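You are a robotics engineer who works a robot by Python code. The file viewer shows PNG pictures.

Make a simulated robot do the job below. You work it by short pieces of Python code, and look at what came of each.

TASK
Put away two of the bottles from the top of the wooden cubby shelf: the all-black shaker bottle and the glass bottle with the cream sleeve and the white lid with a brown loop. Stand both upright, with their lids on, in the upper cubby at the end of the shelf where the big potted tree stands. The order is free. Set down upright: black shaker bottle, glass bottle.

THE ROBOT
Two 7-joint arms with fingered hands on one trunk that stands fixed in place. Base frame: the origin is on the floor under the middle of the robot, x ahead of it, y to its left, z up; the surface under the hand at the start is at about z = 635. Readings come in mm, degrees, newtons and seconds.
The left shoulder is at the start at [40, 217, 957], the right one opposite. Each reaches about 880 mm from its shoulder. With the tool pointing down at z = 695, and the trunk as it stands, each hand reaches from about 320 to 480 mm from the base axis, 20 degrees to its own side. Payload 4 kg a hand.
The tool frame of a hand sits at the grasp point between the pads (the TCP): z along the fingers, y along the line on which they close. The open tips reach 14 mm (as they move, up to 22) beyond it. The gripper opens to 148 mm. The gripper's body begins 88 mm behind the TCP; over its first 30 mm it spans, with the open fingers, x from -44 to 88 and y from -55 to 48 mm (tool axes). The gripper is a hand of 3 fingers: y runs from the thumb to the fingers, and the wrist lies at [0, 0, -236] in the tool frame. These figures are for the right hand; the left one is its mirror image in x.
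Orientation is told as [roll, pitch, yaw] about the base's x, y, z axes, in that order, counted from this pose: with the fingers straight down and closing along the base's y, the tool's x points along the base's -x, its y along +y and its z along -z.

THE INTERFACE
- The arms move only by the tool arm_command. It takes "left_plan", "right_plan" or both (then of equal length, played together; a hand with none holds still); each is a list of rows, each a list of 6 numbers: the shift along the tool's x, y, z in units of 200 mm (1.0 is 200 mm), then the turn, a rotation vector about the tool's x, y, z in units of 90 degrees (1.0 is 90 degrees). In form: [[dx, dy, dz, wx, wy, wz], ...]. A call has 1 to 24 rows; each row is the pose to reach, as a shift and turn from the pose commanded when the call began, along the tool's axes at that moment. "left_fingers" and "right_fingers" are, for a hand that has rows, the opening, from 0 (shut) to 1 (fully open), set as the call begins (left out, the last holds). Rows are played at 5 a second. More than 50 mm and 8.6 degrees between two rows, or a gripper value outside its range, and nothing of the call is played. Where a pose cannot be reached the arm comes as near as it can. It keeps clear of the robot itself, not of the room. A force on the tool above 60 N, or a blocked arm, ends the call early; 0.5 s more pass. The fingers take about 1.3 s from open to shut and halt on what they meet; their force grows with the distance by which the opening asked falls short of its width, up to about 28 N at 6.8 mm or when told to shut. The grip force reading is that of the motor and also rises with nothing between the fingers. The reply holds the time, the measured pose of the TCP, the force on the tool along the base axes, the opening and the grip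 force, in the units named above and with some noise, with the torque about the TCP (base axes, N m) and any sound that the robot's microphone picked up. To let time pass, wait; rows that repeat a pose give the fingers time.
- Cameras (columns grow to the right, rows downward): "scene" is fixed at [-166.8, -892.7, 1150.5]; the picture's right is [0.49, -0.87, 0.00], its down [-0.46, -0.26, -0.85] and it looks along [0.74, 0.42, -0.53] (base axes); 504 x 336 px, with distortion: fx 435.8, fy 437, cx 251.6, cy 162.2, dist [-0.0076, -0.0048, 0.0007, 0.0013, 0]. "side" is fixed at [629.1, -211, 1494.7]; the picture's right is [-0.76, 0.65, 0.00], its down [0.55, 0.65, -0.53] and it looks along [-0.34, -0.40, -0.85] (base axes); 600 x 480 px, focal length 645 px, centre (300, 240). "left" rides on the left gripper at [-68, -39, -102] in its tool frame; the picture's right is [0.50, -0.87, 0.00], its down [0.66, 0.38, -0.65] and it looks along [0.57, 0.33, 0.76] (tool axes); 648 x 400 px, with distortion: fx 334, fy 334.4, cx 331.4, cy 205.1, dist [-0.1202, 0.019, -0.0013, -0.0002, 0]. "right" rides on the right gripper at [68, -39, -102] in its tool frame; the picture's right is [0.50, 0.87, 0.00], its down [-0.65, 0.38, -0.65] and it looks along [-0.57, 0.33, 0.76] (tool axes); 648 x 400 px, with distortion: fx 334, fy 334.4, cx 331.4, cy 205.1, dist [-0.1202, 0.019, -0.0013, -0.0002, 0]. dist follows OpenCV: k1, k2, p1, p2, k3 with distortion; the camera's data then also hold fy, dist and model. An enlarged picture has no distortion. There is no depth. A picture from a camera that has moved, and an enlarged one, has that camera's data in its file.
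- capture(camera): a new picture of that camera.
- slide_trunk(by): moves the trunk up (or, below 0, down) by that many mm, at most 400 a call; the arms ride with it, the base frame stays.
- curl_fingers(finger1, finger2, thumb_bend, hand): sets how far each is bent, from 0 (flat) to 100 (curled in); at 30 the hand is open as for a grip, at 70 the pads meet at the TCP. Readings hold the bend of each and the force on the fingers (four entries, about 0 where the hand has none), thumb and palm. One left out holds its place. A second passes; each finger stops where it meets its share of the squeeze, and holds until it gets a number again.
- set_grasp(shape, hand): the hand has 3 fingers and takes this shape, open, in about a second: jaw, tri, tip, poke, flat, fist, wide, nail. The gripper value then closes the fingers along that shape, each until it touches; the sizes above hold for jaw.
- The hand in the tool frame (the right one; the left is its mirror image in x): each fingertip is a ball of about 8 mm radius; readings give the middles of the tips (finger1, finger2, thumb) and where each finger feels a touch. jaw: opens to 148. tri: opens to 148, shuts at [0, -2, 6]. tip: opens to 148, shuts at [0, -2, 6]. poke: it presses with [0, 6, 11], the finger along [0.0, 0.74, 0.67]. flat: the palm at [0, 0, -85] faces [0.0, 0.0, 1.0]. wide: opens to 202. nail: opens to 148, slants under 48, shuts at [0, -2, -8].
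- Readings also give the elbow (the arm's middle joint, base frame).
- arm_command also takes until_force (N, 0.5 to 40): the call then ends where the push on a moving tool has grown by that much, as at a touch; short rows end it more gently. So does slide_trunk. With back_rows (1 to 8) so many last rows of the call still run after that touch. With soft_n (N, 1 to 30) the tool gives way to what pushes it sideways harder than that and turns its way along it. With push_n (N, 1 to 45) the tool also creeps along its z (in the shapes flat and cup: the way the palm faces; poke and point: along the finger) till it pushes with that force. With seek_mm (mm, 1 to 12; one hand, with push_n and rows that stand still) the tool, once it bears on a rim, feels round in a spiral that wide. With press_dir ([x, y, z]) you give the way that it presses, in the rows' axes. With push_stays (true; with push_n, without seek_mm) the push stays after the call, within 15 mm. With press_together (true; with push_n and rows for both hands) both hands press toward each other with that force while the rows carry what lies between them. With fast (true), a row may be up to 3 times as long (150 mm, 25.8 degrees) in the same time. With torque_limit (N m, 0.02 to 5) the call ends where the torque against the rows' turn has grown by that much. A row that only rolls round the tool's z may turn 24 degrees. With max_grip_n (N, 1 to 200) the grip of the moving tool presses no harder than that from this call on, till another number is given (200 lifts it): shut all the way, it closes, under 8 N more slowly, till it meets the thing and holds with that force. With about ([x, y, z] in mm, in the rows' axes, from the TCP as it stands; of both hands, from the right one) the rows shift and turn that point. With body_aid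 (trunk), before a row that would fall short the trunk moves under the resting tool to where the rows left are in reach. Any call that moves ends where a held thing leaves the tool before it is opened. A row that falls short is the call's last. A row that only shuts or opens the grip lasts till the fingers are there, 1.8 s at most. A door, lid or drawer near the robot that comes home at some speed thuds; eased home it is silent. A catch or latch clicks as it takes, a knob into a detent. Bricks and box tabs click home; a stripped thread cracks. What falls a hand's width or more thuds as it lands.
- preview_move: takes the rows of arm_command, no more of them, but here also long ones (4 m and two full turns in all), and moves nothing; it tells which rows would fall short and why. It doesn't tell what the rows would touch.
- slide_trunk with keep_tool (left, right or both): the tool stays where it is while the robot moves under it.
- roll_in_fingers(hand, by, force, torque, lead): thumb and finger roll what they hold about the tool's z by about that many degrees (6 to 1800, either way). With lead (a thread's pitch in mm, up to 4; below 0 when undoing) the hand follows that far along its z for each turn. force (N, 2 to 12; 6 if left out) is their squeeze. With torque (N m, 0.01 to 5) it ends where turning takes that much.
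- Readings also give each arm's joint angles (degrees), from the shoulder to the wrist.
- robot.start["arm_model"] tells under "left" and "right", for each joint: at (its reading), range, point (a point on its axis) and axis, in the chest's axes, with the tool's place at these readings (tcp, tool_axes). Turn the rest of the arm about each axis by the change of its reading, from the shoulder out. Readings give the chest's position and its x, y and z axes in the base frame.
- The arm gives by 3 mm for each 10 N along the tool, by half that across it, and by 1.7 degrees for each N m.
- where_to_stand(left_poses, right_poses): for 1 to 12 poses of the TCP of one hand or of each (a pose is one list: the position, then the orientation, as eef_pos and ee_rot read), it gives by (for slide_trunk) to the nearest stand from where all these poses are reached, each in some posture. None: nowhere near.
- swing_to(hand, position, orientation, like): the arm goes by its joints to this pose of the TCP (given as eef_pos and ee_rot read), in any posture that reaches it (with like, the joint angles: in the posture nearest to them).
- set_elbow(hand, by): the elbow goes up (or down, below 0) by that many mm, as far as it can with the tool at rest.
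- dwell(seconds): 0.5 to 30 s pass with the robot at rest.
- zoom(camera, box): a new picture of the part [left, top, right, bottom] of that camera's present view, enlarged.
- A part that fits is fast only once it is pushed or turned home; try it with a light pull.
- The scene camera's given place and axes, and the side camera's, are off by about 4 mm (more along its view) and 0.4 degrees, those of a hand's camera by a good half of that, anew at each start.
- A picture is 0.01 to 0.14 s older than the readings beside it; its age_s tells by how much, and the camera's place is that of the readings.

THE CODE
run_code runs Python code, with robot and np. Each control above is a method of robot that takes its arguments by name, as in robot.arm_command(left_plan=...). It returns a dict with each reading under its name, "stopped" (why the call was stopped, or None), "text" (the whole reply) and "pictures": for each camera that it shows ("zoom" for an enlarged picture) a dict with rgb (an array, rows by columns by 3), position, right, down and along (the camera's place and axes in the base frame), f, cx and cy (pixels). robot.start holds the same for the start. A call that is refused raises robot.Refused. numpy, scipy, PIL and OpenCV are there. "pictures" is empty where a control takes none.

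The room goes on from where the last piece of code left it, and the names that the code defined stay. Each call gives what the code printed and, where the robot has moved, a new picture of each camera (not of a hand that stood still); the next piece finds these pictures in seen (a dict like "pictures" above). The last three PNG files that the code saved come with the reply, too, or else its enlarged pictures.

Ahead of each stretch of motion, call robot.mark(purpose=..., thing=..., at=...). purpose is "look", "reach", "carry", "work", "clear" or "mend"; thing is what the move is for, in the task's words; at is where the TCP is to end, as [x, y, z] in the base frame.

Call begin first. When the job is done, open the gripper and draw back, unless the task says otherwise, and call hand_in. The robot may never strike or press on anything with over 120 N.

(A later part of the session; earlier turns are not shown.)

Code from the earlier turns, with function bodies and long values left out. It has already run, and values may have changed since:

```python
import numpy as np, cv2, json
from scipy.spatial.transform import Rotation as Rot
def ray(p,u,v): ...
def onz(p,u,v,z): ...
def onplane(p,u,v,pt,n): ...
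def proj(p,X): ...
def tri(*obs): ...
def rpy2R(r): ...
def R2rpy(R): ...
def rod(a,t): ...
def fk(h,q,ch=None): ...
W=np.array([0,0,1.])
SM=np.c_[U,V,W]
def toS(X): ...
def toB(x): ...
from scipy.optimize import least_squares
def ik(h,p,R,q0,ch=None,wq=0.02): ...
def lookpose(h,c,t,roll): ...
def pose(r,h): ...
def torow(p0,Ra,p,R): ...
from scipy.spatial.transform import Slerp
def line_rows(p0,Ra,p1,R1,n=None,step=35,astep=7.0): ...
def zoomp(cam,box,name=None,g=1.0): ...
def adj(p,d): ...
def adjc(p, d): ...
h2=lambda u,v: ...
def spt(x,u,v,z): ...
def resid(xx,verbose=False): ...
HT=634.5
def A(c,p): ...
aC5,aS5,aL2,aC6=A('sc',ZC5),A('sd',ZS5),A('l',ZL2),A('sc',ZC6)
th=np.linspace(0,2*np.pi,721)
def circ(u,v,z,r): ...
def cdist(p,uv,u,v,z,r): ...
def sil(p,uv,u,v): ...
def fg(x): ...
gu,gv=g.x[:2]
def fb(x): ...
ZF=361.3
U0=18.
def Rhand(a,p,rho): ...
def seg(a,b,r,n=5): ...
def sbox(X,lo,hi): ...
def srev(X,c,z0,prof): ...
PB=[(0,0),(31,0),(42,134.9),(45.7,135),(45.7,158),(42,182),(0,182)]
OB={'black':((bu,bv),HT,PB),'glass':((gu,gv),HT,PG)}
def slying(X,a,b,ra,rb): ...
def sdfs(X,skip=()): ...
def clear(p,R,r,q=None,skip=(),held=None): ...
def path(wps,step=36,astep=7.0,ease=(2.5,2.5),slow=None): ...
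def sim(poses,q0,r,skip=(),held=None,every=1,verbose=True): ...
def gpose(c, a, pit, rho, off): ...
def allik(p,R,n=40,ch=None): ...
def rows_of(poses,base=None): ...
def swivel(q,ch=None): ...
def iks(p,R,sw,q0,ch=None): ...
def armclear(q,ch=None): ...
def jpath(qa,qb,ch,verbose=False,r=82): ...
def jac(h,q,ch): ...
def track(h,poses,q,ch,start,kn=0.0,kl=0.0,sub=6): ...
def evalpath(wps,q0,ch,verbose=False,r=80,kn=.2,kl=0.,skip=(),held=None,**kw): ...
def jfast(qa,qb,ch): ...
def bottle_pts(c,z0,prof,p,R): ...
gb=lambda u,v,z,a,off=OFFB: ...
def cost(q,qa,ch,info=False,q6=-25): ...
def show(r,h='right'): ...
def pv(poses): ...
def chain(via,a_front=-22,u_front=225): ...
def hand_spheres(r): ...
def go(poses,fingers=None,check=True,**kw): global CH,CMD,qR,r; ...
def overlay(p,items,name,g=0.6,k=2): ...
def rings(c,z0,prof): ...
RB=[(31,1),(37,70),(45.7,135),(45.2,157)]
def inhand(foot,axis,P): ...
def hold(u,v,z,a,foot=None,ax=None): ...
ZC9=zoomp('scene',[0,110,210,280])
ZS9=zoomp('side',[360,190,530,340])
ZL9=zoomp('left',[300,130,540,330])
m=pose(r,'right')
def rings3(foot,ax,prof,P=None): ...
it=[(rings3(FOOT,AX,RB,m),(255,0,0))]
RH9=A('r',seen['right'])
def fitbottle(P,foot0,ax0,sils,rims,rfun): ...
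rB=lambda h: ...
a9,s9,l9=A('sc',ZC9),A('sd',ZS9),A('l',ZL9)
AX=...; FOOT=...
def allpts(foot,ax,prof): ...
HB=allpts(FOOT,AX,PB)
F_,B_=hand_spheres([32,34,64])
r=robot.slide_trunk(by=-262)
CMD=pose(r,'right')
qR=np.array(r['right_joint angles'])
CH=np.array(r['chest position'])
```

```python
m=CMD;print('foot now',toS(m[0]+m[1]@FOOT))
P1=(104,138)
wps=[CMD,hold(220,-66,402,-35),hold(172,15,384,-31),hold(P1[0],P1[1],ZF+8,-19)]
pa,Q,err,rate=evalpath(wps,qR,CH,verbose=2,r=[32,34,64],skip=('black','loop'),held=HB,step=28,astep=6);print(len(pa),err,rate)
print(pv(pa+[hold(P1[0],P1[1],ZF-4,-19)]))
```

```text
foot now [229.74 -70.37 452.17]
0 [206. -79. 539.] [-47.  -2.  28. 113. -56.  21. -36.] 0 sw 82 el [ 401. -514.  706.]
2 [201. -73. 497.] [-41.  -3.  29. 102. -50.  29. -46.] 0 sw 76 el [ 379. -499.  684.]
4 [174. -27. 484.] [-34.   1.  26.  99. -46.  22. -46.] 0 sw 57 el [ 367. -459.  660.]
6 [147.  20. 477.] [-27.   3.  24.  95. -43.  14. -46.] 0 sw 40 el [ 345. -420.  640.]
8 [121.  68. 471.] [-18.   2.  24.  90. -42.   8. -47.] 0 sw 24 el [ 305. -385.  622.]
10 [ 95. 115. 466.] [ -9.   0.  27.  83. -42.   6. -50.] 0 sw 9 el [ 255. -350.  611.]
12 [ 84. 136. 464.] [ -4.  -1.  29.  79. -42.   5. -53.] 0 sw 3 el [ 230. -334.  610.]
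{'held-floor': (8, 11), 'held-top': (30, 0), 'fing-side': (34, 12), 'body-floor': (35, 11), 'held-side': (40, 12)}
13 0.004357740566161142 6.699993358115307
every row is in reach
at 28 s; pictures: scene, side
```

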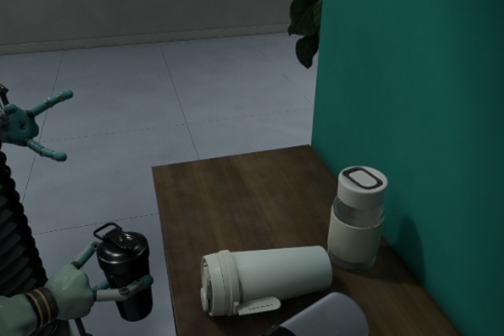

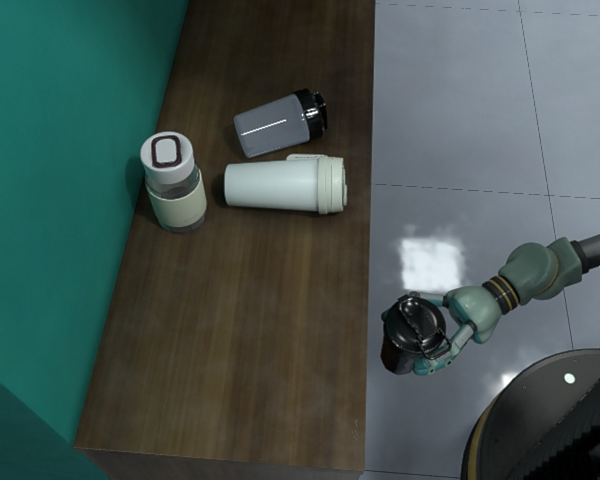

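```python
wps=[CMD,hold(220,-66,402,-35),hold(172,15,386,-31),hold(P1[0],P1[1],ZF+11,-19)]
pa=path(wps,step=28,astep=6)
robot.mark(purpose='carry',thing='black shaker bottle',at=list(hold(*P1,ZF,-19)[0]))
go(pa)
m=pose(r,'right')
ZL10=zoomp('left',[230,190,450,390]);overlay(A('l',ZL10),[(rings3(FOOT,AX,RB,m),(255,0,0))],'a.png',.4)
overlay(A('r',r['pictures']['right']),[(rings3(FOOT,AX,RB,m),(255,0,0))],'b.png',.4)
```

```text
t 32.2 stopped None | S [ 83.8 136.5 467.8] rot [-13.7, -78.5, -11.9] F [-0.9, 0.9, -1.8] T [0.02, -0.03, -0.01]
  w 76.6 grip 22.3 ff [14.5, 20.1, 0.0, 0.1, 33.6, 0.1] tips [[23.1, 22.0, 3.8], [-24.0, 22.4, 3.3], [-0.2, -64.9, 5.1]] bend [58.0, 57.0, 43.0]
  q [-5.2, -0.1, 27.2, 80.7, -31.5, 4.0, -61.2] elbowS [ 240. -335.  610.] sw 5 chest [2.9, -0.5, 975.4]
   right_touch [[22.8, 17.3, 4.3], [-31.5, 20.0, -1.7], [0.3, -61.5, -3.3]]
  off target 0.8 mm 0.2 deg [-0.54  0.35  0.42]
Traceback (most recent call last):
  File "code45", line 8, in <module>
    overlay(A('r',r['pictures']['right']),[(rings3(FOOT,AX,RB,m),(255,0,0))],'b.png',.4)
                  ~~~~~~~~~~~~~^^^^^^^^^
KeyError: 'right'
at 32 s; pictures: scene, right, side, a.png
```

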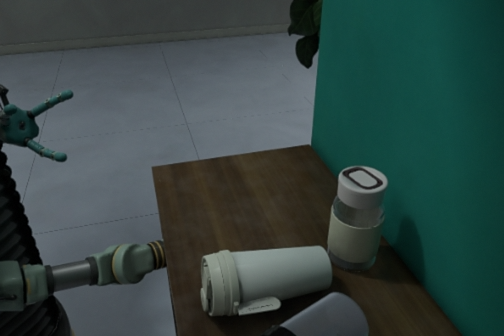

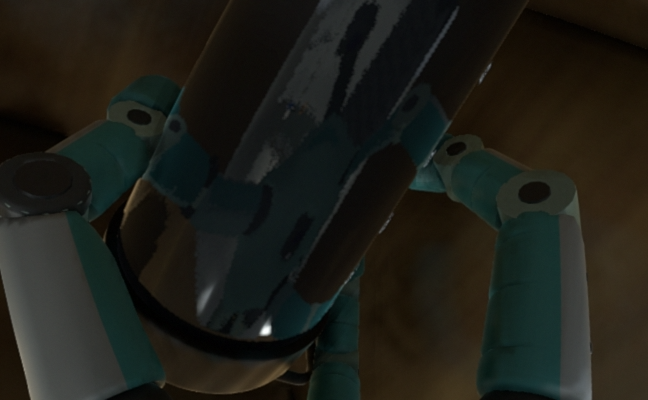

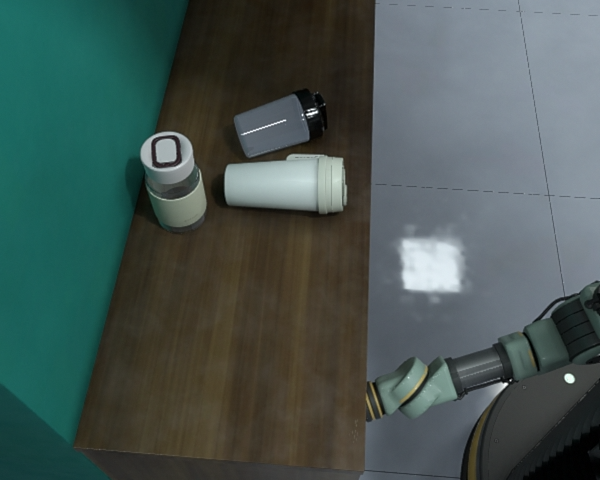

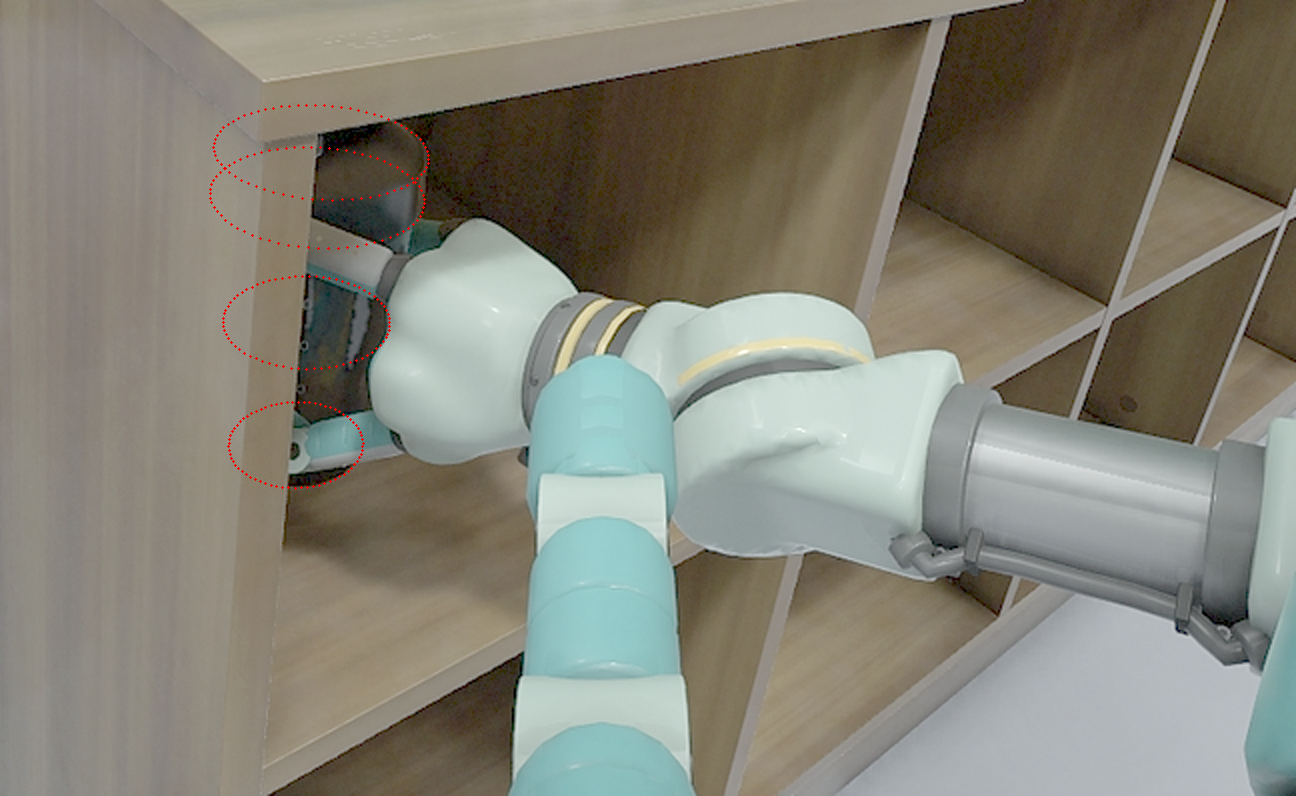

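```python
RH10=A('r',seen['right'])
overlay(RH10,[(rings3(FOOT,AX,RB,m),(255,0,0))],'b.png',.4)
```

```text
at 32 s; pictures: b.png
```

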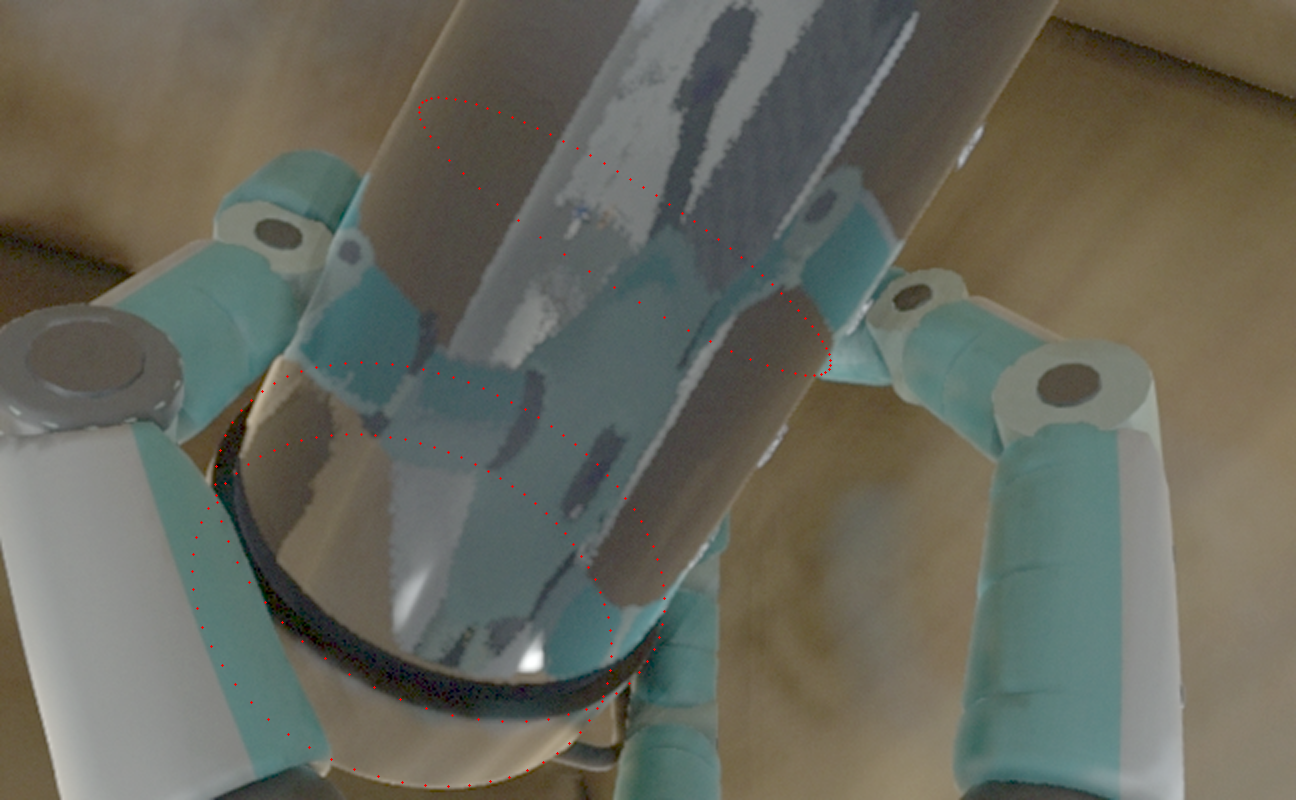

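```python
FOOT=FOOT+[0,-2,0];AX=AX+[0,.012,0];AX/=np.linalg.norm(AX)
E=hold(P1[0]+1.5,P1[1],ZF-9,-19);sl=Slerp([0,1],Rot.from_matrix([CMD[1],E[1]]))
n=9;pa=[(CMD[0]+(E[0]-CMD[0])*(i+1)/n,sl(min(1,(i+1)/3)).as_matrix()) for i in range(n)]
robot.mark(purpose='carry',thing='black shaker bottle',at=list(hold(*P1,ZF,-19)[0]))
go(pa,until_force=3.0)
m=pose(r,'right');print('foot',toS(m[0]+m[1]@FOOT))
```

```text
t 33.8 stopped stopped in row 4 (right hand): the arm was blocked (arm near the robot's body); the commanded pose is now the measured one | S [ 83.5 136.8 461.5] rot [-11.3, -78.6, -14.1] F [0.2, -0.2, -1.7] T [0.02, -0.03, 0.0]
  w 76.6 grip 22.4 ff [14.6, 20.0, 0.0, 0.1, 33.6, 0.1] tips [[23.1, 22.0, 3.8], [-24.0, 22.4, 3.3], [-0.2, -64.9, 5.1]] bend [58.0, 57.0, 43.0]
  q [-4.8, -0.2, 27.7, 79.4, -31.8, 5.3, -61.6] elbowS [ 235. -331.  607.] sw 4 chest [2.9, -0.5, 975.4]
   right_touch [[23.0, 16.7, 4.2], [-31.9, 20.1, -1.7], [0.1, -60.9, -4.4]]
   stops so far 1
   stopped in row 4 (right hand) the arm was blocked (arm near the robot's body); the commanded pose is now the measured one
  off target 14.1 mm 0.4 deg [-1.51  0.87 13.98]
foot [104.   139.17 366.28]
at 34 s; pictures: scene, right, side
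```

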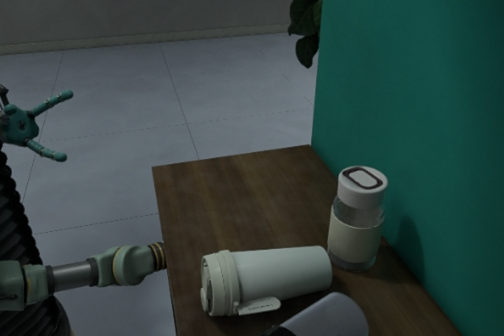

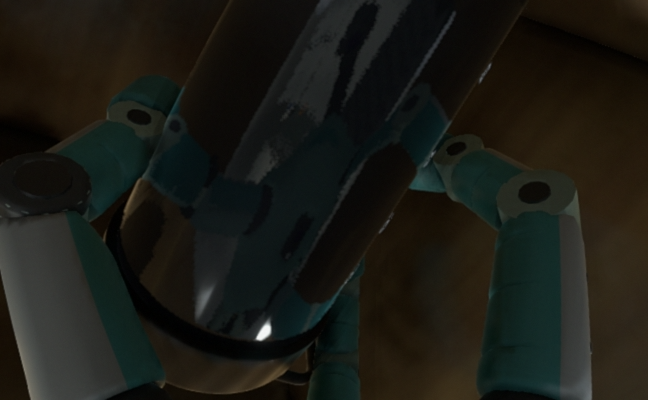

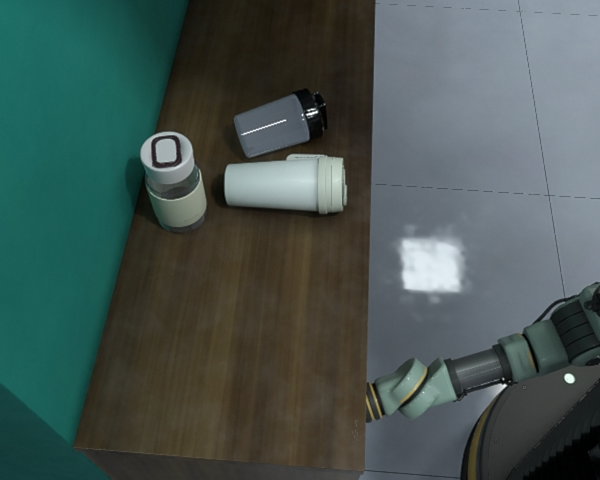

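```python
m=CMD;f0=toS(m[0]+m[1]@FOOT)
zs=[366.3,366,365,363.5,361.5,359.5,357.5,355.5,353.5];As=[-21,-23,-24.5,-25.3,-25.8,-26,-26,-26,-26]
pa=[hold(f0[0]+min(i+1,3)*.6,f0[1],z,a) for i,(z,a) in enumerate(zip(zs,As))]
o=track('right',pa,qR,CH,CMD,kn=.2)
for (q,e) in o: print(q.round(),fk('right',q,CH)[2][3].round())
print(pv(pa))
```

```text
[ -5.   2.  26.  78. -32.   6. -60.] [  33. -240.  611.]
[ -6.   4.  24.  78. -31.   7. -59.] [  27. -253.  612.]
[ -7.   6.  23.  78. -31.   7. -58.] [  24. -262.  613.]
[ -7.   6.  22.  77. -31.   8. -57.] [  23. -266.  614.]
[ -7.   7.  22.  77. -32.   9. -57.] [  23. -268.  614.]
[ -7.   7.  22.  76. -32.  10. -57.] [  23. -269.  614.]
[ -7.   7.  22.  75. -32.  10. -58.] [  25. -268.  614.]
[ -7.   6.  23.  75. -32.  11. -58.] [  26. -267.  614.]
[ -6.   6.  23.  74. -32.  11. -59.] [  27. -266.  614.]
every row is in reach
at 34 s; pictures: scene, side
```

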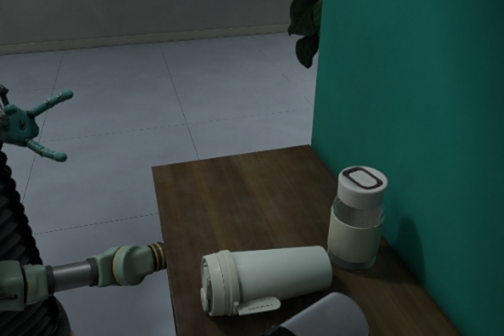

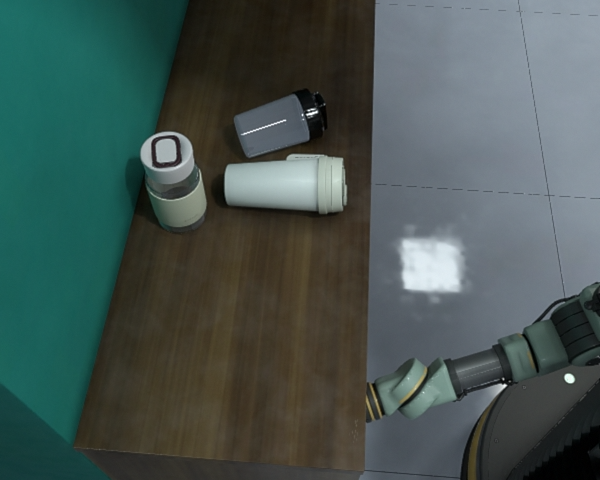

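```python
robot.mark(purpose='carry',thing='black shaker bottle',at=list(hold(*P1,ZF,-26)[0]))
go(pa,until_force=3.0)
m=pose(r,'right');print('foot',toS(m[0]+m[1]@FOOT))
```

```text
t 36.4 stopped stopped in row 9 (right hand): the force on the tool changed by as much as was asked; the commanded pose now lies on the row's line, as far along as the tool got | S [ 85.7 135.6 451.3] rot [-10.1, -78.5, -8.6] F [-0.2, -0.7, 0.5] T [0.04, -0.01, 0.02]
  w 76.3 grip 21.8 ff [14.7, 19.5, 0.1, 0.0, 33.3, 0.0] tips [[23.1, 22.0, 3.8], [-24.0, 22.4, 3.3], [-0.2, -64.9, 5.1]] bend [58.0, 57.0, 43.0]
  q [-7.2, 6.6, 22.0, 76.0, -30.2, 9.9, -58.8] elbowS [ 273. -311.  612.] sw 18 chest [2.7, -0.6, 975.4]
   right_touch [[22.8, 17.3, 4.2], [-31.8, 19.8, -2.4], [0.5, -60.7, -4.3]]
   stops so far 1
   stopped in row 9 (right hand) the force on the tool changed by as much as was asked; the commanded pose now lies on the row's line, as far along as the tool got
  off target 2.8 mm 0.2 deg [-0.01  0.98  2.58]
foot [105.56 139.97 356.02]
at 36 s; pictures: scene, right, side
```

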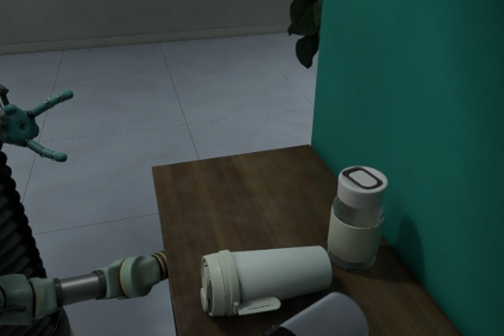

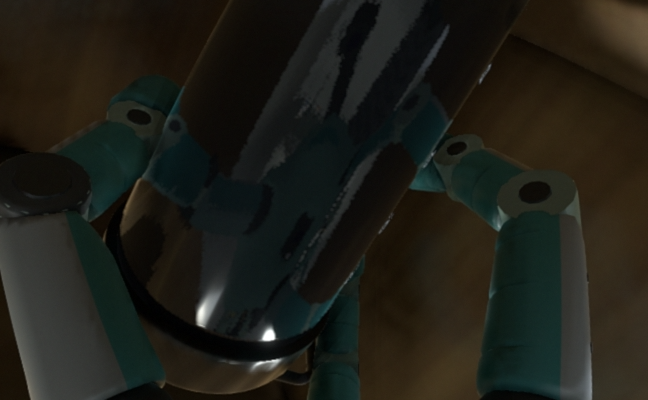

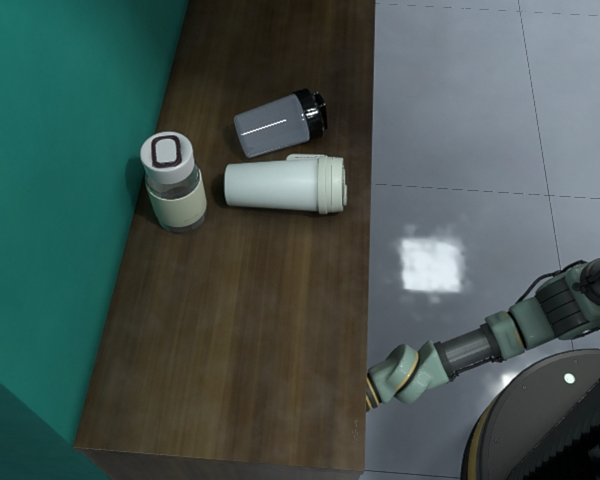

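```python
m=CMD;fs=toS(m[0]+m[1]@FOOT);ZF=357.5
OB['black']=((fs[0],fs[1]),fs[2],PB)
for rr_ in(73,76,79):
  for dy in(0,2):
    p=m[0]+m[1][:,1]*dy;F_,_=hand_spheres(rr_);X=toS(p+F_[:,:3]@m[1].T);d=srev(X,*OB['black'])-F_[:,3]+1
    print(rr_,dy,[round(float(d[15*i:15*i+15].min()),1) for i in range(3)],'top',(X[:,2]+F_[:,3]-fs[2]).max().round(),'low',(X[:,2]-F_[:,3]-fs[2]).min().round(),'side',(X[:,0]-F_[:,3]-U0).min().round())
yh=m[1][:,1]*[1,1,0]
REL=(m[0]+yh*2.0,m[1])
pa=[(m[0]+yh*t,m[1]) for t in(0.7,1.5,2,2,2)]
robot.mark(purpose='clear',thing='black shaker bottle',at=list(hold(215,-70,400,-36)[0]))
go(pa,fingers=0.92,check=False);
```

```text
73 0 [12.2, 1.5, 2.9] top 167.0 low 21.0 side 15.0
73 2 [14.2, 3.5, 1.0] top 167.0 low 21.0 side 13.0
76 0 [13.8, 2.6, 5.1] top 169.0 low 19.0 side 14.0
76 2 [15.8, 4.6, 3.3] top 169.0 low 19.0 side 12.0
79 0 [15.5, 4.0, 7.4] top 171.0 low 17.0 side 12.0
79 2 [17.5, 5.9, 5.5] top 171.0 low 16.0 side 11.0
t 38.9 stopped None | S [ 83.1 132.3 449.9] rot [-10.4, -78.5, -8.3] F [-0.2, 0.0, 0.5] T [0.0, 0.01, 0.02]
  w 137.0 grip 0.1 ff [0.0, 0.0, 0.1, 0.0, 0.0, 0.0] tips [[66.3, 39.0, 5.8], [-64.6, 37.8, 5.9], [-0.4, -75.6, 6.6]] bend [33.0, 33.0, 33.0]
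  q [-7.3, 6.2, 22.1, 76.2, -30.4, 9.9, -59.0] elbowS [ 273. -316.  614.] sw 18 chest [2.7, -0.6, 975.4]
   left_mean force [0.37, 0.04, 0.31]
   right_mean force [0.53, -0.05, 0.06]
   stops so far 1
  off target 2.9 mm 0.1 deg [-0.83 -2.43 -1.4 ]
at 39 s; pictures: scene, right, side
```

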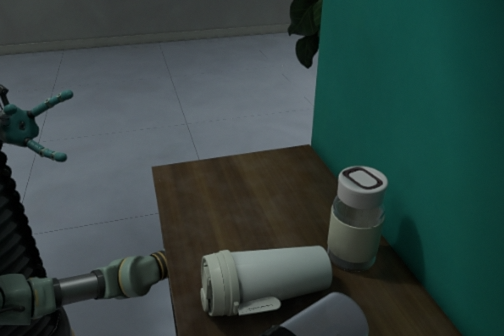

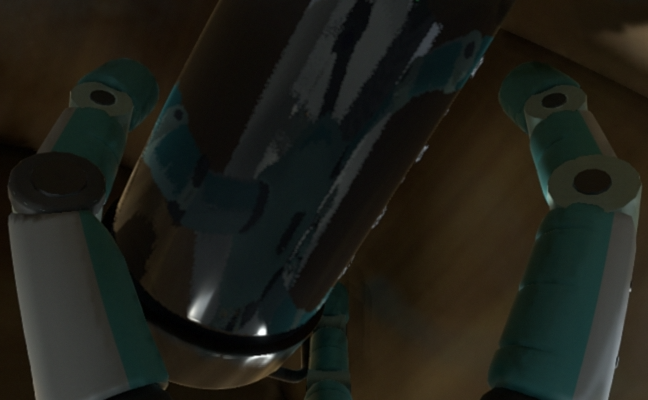

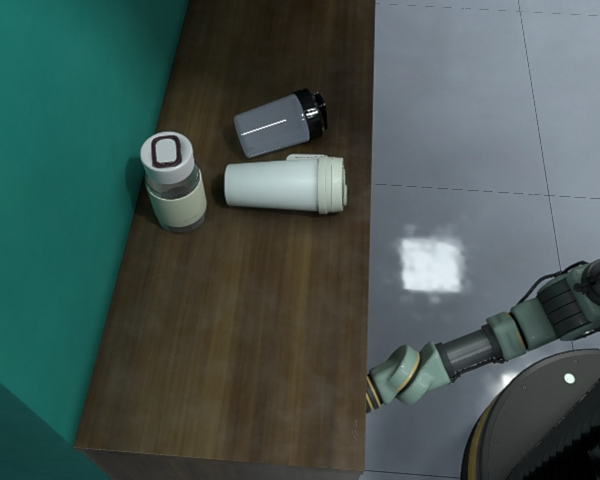

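```python
m=pose(r,'right');CMD=m
RH11=A('r',seen['right'])
overlay(RH11,[(rings((fs[0],fs[1]),ZF,RB),(255,0,0))],'a.png',.4)
def fitup(p,pts,c0,z0,rfun):
    def f(c):
        o_=[]
        for uv in pts:
            o,d=ray(p,*h2(*uv));o=toS(o);d=d@SM;t=((c-o[:2])@d[:2])/(d[:2]@d[:2]);X=o+t*d;o_.append(np.linalg.norm(X[:2]-c)-rfun(X[2]-z0))
        return o_
    so=least_squares(f,np.array(c0,float));return so.x,so.fun
c1,e=fitup(RH11,[(437,0),(340,190),(255,365),(1028,0),(840,325),(690,560)],fs[:2],ZF,rB);print(c1,e)
c0_,e=fitup(RH10,[(457,0),(365,175),(270,375),(1058,0),(850,320),(690,565)],(104,138),ZF+15,rB);print('held ref',c0_,e)
OB['black']=((c1[0],c1[1]),ZF,PB)
F_,_=hand_spheres(76);X=toS(m[0]+F_[:,:3]@m[1].T);d=srev(X,*OB['black'])-F_[:,3]+1
print([round(float(d[15*i:15*i+15].min()),1) for i in range(3)])
```

```text
[108.48 134.37] [ 0.01 -0.23  0.16 -1.44  0.35  1.05]
held ref [105.61 137.73] [ 0.58  0.05 -0.64 -0.3  -0.34  0.62]
[17.5, 5.9, 0.1]
at 39 s; pictures: a.png
```

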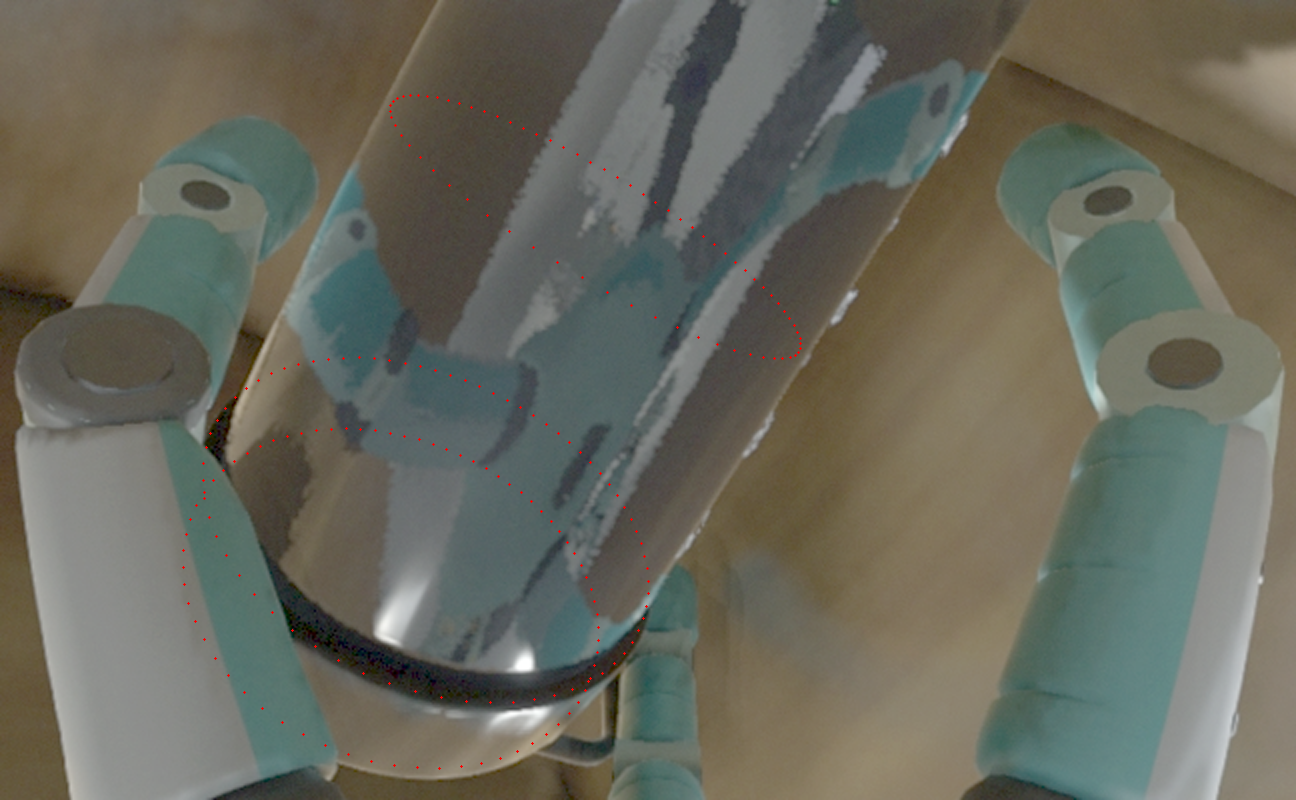

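```python
OB['black']=((106.5,137.),ZF,PB)
qR=np.array(r['right_joint angles']);CH=np.array(r['chest position'])
hd=m[1][:,2]*[1,1,0];hd/=np.linalg.norm(hd)
W1=(m[0]-hd*60-yh*2.5,m[1])
FR2=(toB([222,-84,520]),Rhand(-35,10,180))
wps=[CMD,W1,(toB([168,-18,480]),Rhand(-32,11,179)),FR2]
paR,Q,err,rate=evalpath(wps,qR,CH,verbose=2,r=76,skip=('loop',),step=34,astep=6);print(len(paR),err,rate,pv(paR));qF=Q[-1]
AG=40;RHOG=182;OFFG=(82,-21,2)
GG=gpose((gu,gv,HT),AG,10,RHOG,OFFG)
for rr_ in (76,70,60,50,44):
    F,_=hand_spheres(rr_);X=toS(GG[0]+F[:,:3]@GG[1].T);d=srev(X,*OB['glass'])-F[:,3]+1
    print(rr_,[(round(float(d[15*i:15*i+15].min()),1),round(float(X[15*i+d[15*i:15*i+15].argmin(),2]-HT))) for i in range(3)])
PG_=gpose((gu,gv,HT+10),AG,10,RHOG,(82,-21,-85))
for up in (140,):
    ch=CH+[0,0,up];st=(FR2[0]+[0,0,up],FR2[1])
    wps=[st,(toB([224,-72,738]),Rhand(-31,10,180)),(toB([232,90,755]),Rhand(5,10,181)),PG_]
    pa,Q,err,rate=evalpath(wps,qF,ch,verbose=3,r=76,skip=('loop','lefthand'));print(len(pa),err,rate)
    pa,Q,err,rate=evalpath([PG_,GG],Q[-1],ch,verbose=3,r=76,skip=('loop','lefthand'),step=22);print(len(pa),err,rate)
```

```text
0 [ 86. 126. 450.] [ -8.   6.  22.  76. -31.  11. -59.] 0 sw 18 el [ 272. -321.  614.]
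2 [110.  83. 450.] [-14.   3.  23.  82. -31.  12. -60.] 0 sw 21 el [ 292. -363.  617.]
4 [140.  28. 461.] [-25.   3.  23.  91. -30.  14. -58.] 0 sw 36 el [ 334. -410.  633.]
6 [171. -23. 482.] [-35.   3.  22.  98. -29.  18. -57.] 0 sw 60 el [ 378. -449.  662.]
8 [206. -67. 508.] [-44.   3.  24. 104. -29.  24. -58.] 0 sw 84 el [ 410. -485.  696.]
10 [222. -84. 520.] [-48.   3.  24. 106. -28.  26. -58.] 0 sw 93 el [ 423. -499.  712.]
{'fing-black': (3, 0), 'fing-side': (14, 0), 'fing-floor': (16, 0), 'body-floor': (24, 1), 'body-black': (39, 0)}
11 0.0014450800511739267 5.300030058886048 every row is in reach
76 [(14.1, 19), (11.1, 147), (4.5, 82)]
70 [(10.1, 23), (8.8, 143), (-0.5, 82)]
60 [(4.8, 31), (5.1, 136), (-9.0, 80)]
50 [(-0.2, 38), (1.5, 129), (-17.7, 80)]
44 [(-3.1, 43), (-0.5, 124), (-22.8, 80)]
0 [222. -84. 670.] [-49.   3.  24. 108. -27.  24. -57.] 0 sw 93 el [ 426. -502.  857.]
3 [225. -48. 746.] [-50.   2.  26. 126. -21.  -1. -47.] 0 sw 80 el [ 428. -506.  861.]
6 [230.  57. 754.] [-27.  -2.  29. 124. -22. -30. -40.] 0 sw 26 el [ 329. -439.  779.]
9 [249. 153. 750.] [ -2.  -4.  37. 109. -41. -42. -30.] 0 sw -4 el [ 208. -340.  750.]
12 [298. 241. 729.] [ 16.   4.  42.  80. -64. -50.  -3.] 0 sw -10 el [ 170. -221.  774.]
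13 [303. 248. 726.] [ 17.   6.  41.  77. -65. -53.   0.] 0 sw -9 el [ 174. -208.  778.]
{'body-top': (17, 13), 'fing-top': (18, 13), 'fing-white': (20, 13), 'fing-glass': (43, 13)}
14 0.0050742607220539025 11.25345496439613
0 [305. 251. 726.] [ 17.   8.  39.  76. -63. -55.   2.] 0 sw -6 el [ 182. -204.  779.]
3 [337. 289. 720.] [ 18.  17.  35.  65. -59. -55.   8.] 0 sw 4 el [ 219. -164.  795.]
6 [358. 315. 716.] [ 19.  24.  29.  56. -57. -56.  15.] 0 sw 12 el [ 243. -134.  814.]
{'fing-white': (3, 3), 'fing-glass': (3, 6), 'body-top': (7, 6), 'fing-top': (8, 6), 'fing-wall': (16, 6), 'fing-back': (22, 6), 'fing-div': (28, 6), 'body-div': (32, 6), 'body-glass': (40, 6)}
7 0.004482152951679977 4.825121434411052
at 39 s; pictures: scene, side
```

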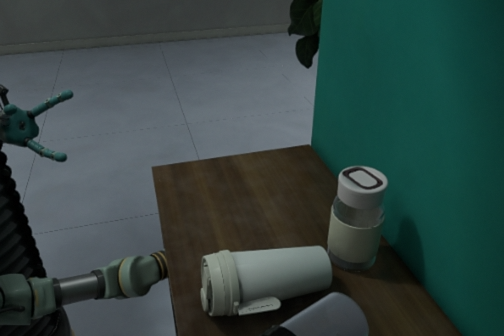

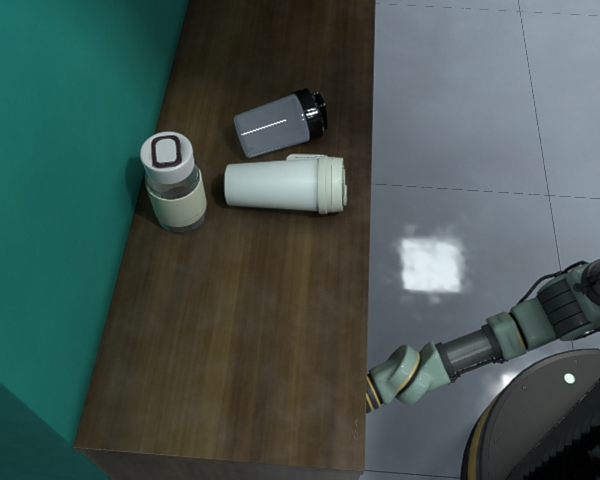

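```python
robot.mark(purpose='clear',thing='black shaker bottle',at=list(FR2[0]))
go(paR)
ZL12=zoomp('left',[210,190,430,390]);overlay(A('l',ZL12),[(rings(OB['black'][0],ZF,RB),(255,0,0))],'a.png',.4)
ZS12=zoomp('side',[130,110,360,250],'b.png',.7);ZL13=zoomp('left',[290,55,460,185],'c.png',.7)
```

```text
t 41.5 stopped None | S [223.7 -82.9 520.2] rot [-0.9, -79.9, -9.6] F [0.8, -0.5, 0.3] T [0.0, 0.01, 0.04]
  w 137.0 grip 0.1 ff [0.0, 0.0, 0.0, 0.0, 0.0, 0.0] tips [[66.3, 39.0, 5.8], [-64.6, 37.8, 5.9], [-0.4, -75.6, 6.6]] bend [33.0, 33.0, 33.0]
  q [-48.1, 1.7, 25.0, 106.4, -29.6, 26.1, -57.0] elbowS [ 420. -500.  712.] sw 93 chest [1.9, -0.0, 973.6]
   stops so far 1
  off target 2.1 mm 0.5 deg [1.73 1.13 0.2 ]
at 42 s; pictures: scene, right, side, a.png, b.png, c.png
```

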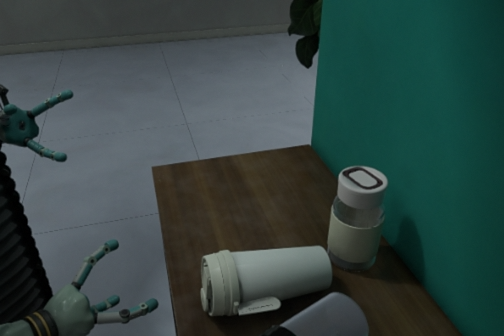

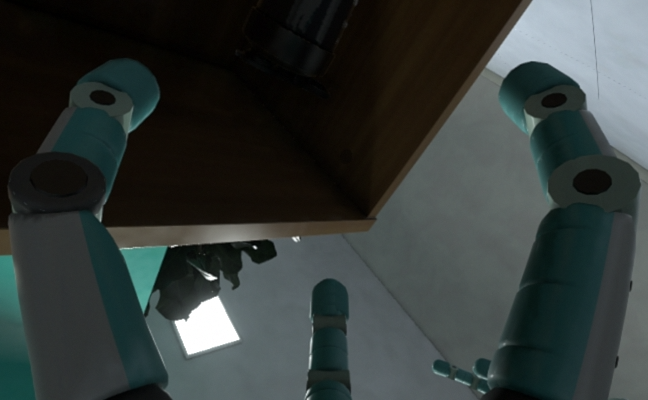

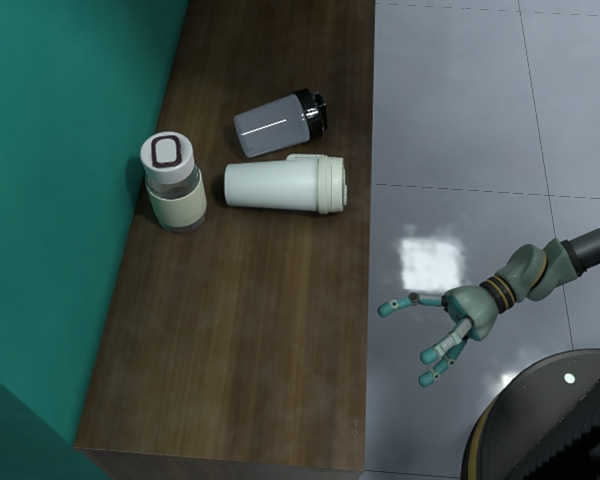

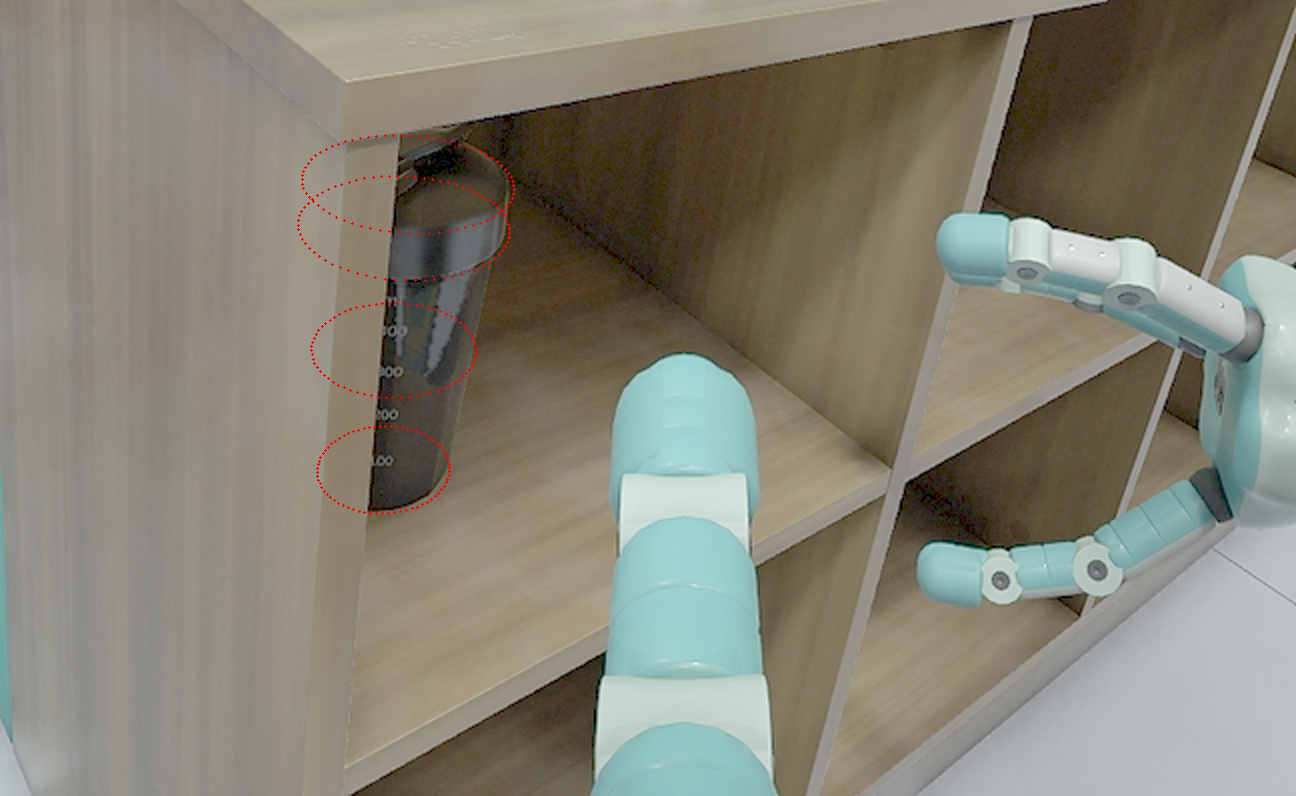

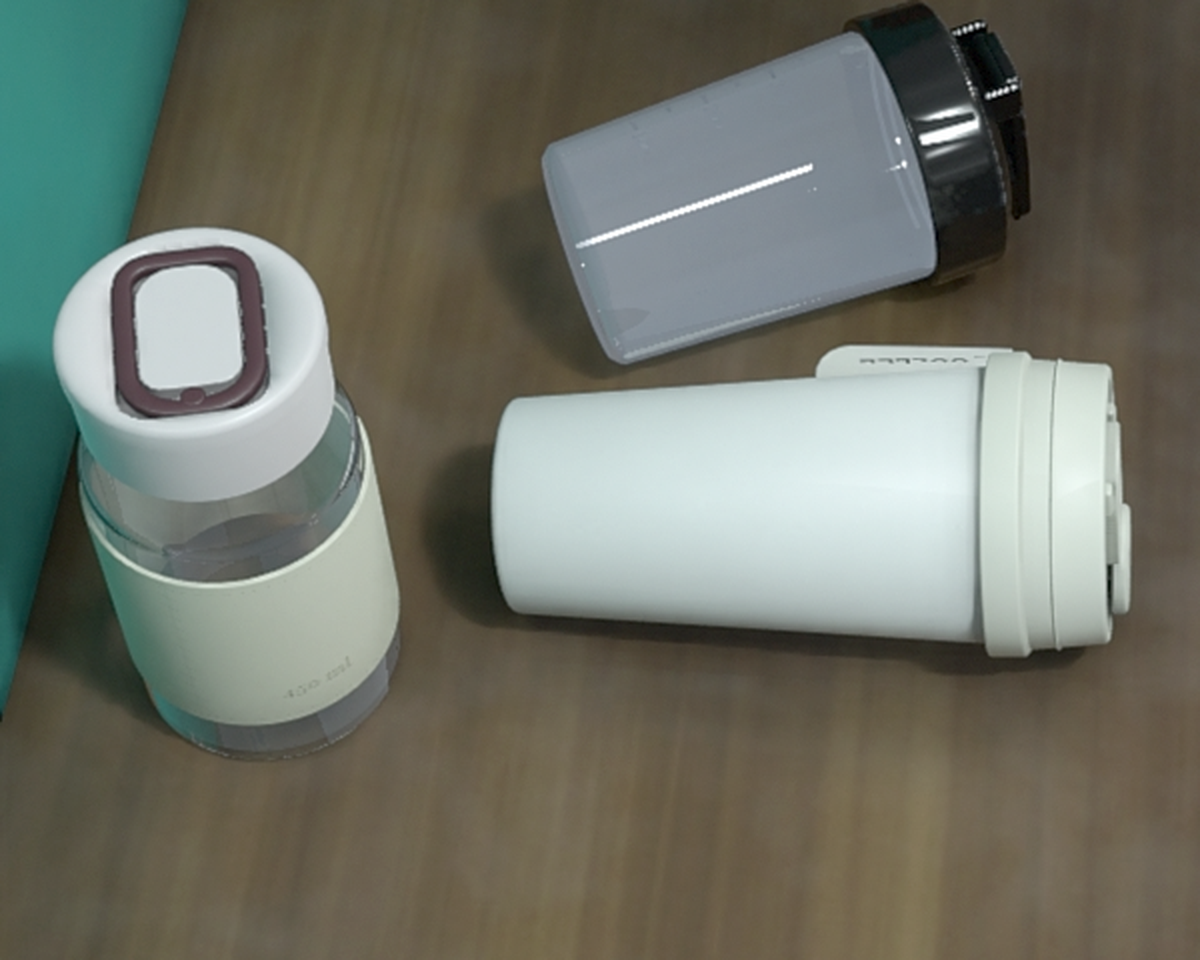

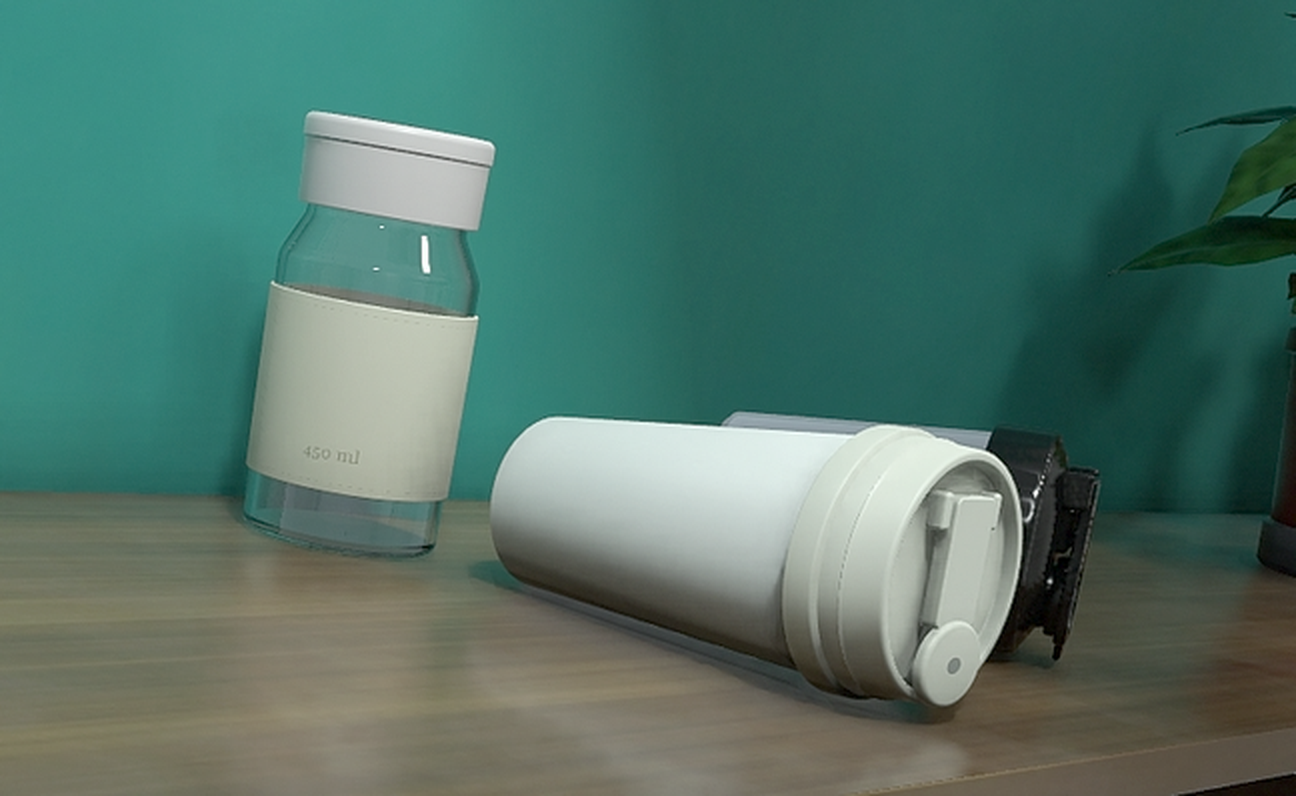

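```python
aS12,aL13=A('sd',ZS12),A('l',ZL13)
def fw(x):
    c=toB(x[:3]);Ax=SM@np.array([x[4],-1,0.04]);Ax/=np.linalg.norm(Ax);b1=np.cross(Ax,W);b1/=np.linalg.norm(b1);b2=np.cross(Ax,b1);o_=[]
    X=c+x[3]*(np.outer(np.cos(th),b1)+np.outer(np.sin(th),b2))
    for p,pts in[(aS12,[(510,402),(494,460),(497,560),(516,611)]),(aL13,[(545,418),(505,455),(491,510),(505,570)]),(aC6,[(660,258),(700,320),(711,390),(695,442)])]:
        for uv in pts:
            o,d=ray(p,*h2(*uv));Y=X-o;D=Y-np.outer(Y@d,d);i=np.linalg.norm(D,axis=1).argmin();tg=X[min(i+1,720)]-X[max(i-1,0)];n=np.cross(tg,d);o_.append(D[i]@n/np.linalg.norm(n))
    for p,pts in[(aS12,[(700,385),(970,368),(700,624),(970,640)]),(aL13,[(700,425),(830,434),(650,620),(780,664)])]:
        for uv in pts:
            o,d=ray(p,*h2(*uv));n=np.cross(d,Ax);t=np.linalg.lstsq(np.c_[d,-Ax],c-o,rcond=None)[0];o_.append(abs((o-c)@n)/np.linalg.norm(n)-x[3]-x[5]*t[1])
    return o_
w=least_squares(fw,[412,237,HT+36,35,-.02,.04]);print(w.x,w.x[2]-HT,np.std(w.fun))
print([sil(aL13,uv,gu,gv) for uv in [(272,285),(478,320),(247,465),(447,497),(277,270),(479,295),(288,238),(474,260),(304,210),(468,235),(300,197),(481,228),(304,120),(495,150)]])
```

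```text
[412.61 227.4  670.74  33.18   0.04   0.05] 36.24234555154692 1.414947238726557
[(41.8, 94.1), (39.3, 94.1), (42.0, 24.6), (39.1, 25.0), (40.7, 99.8), (38.0, 103.3), (38.1, 112.1), (33.8, 115.6), (33.5, 123.0), (30.0, 124.2), (35.7, 127.4), (34.4, 127.5), (38.2, 154.6), (34.7, 155.7)]
at 42 s; pictures: none, as the robot has not moved
```

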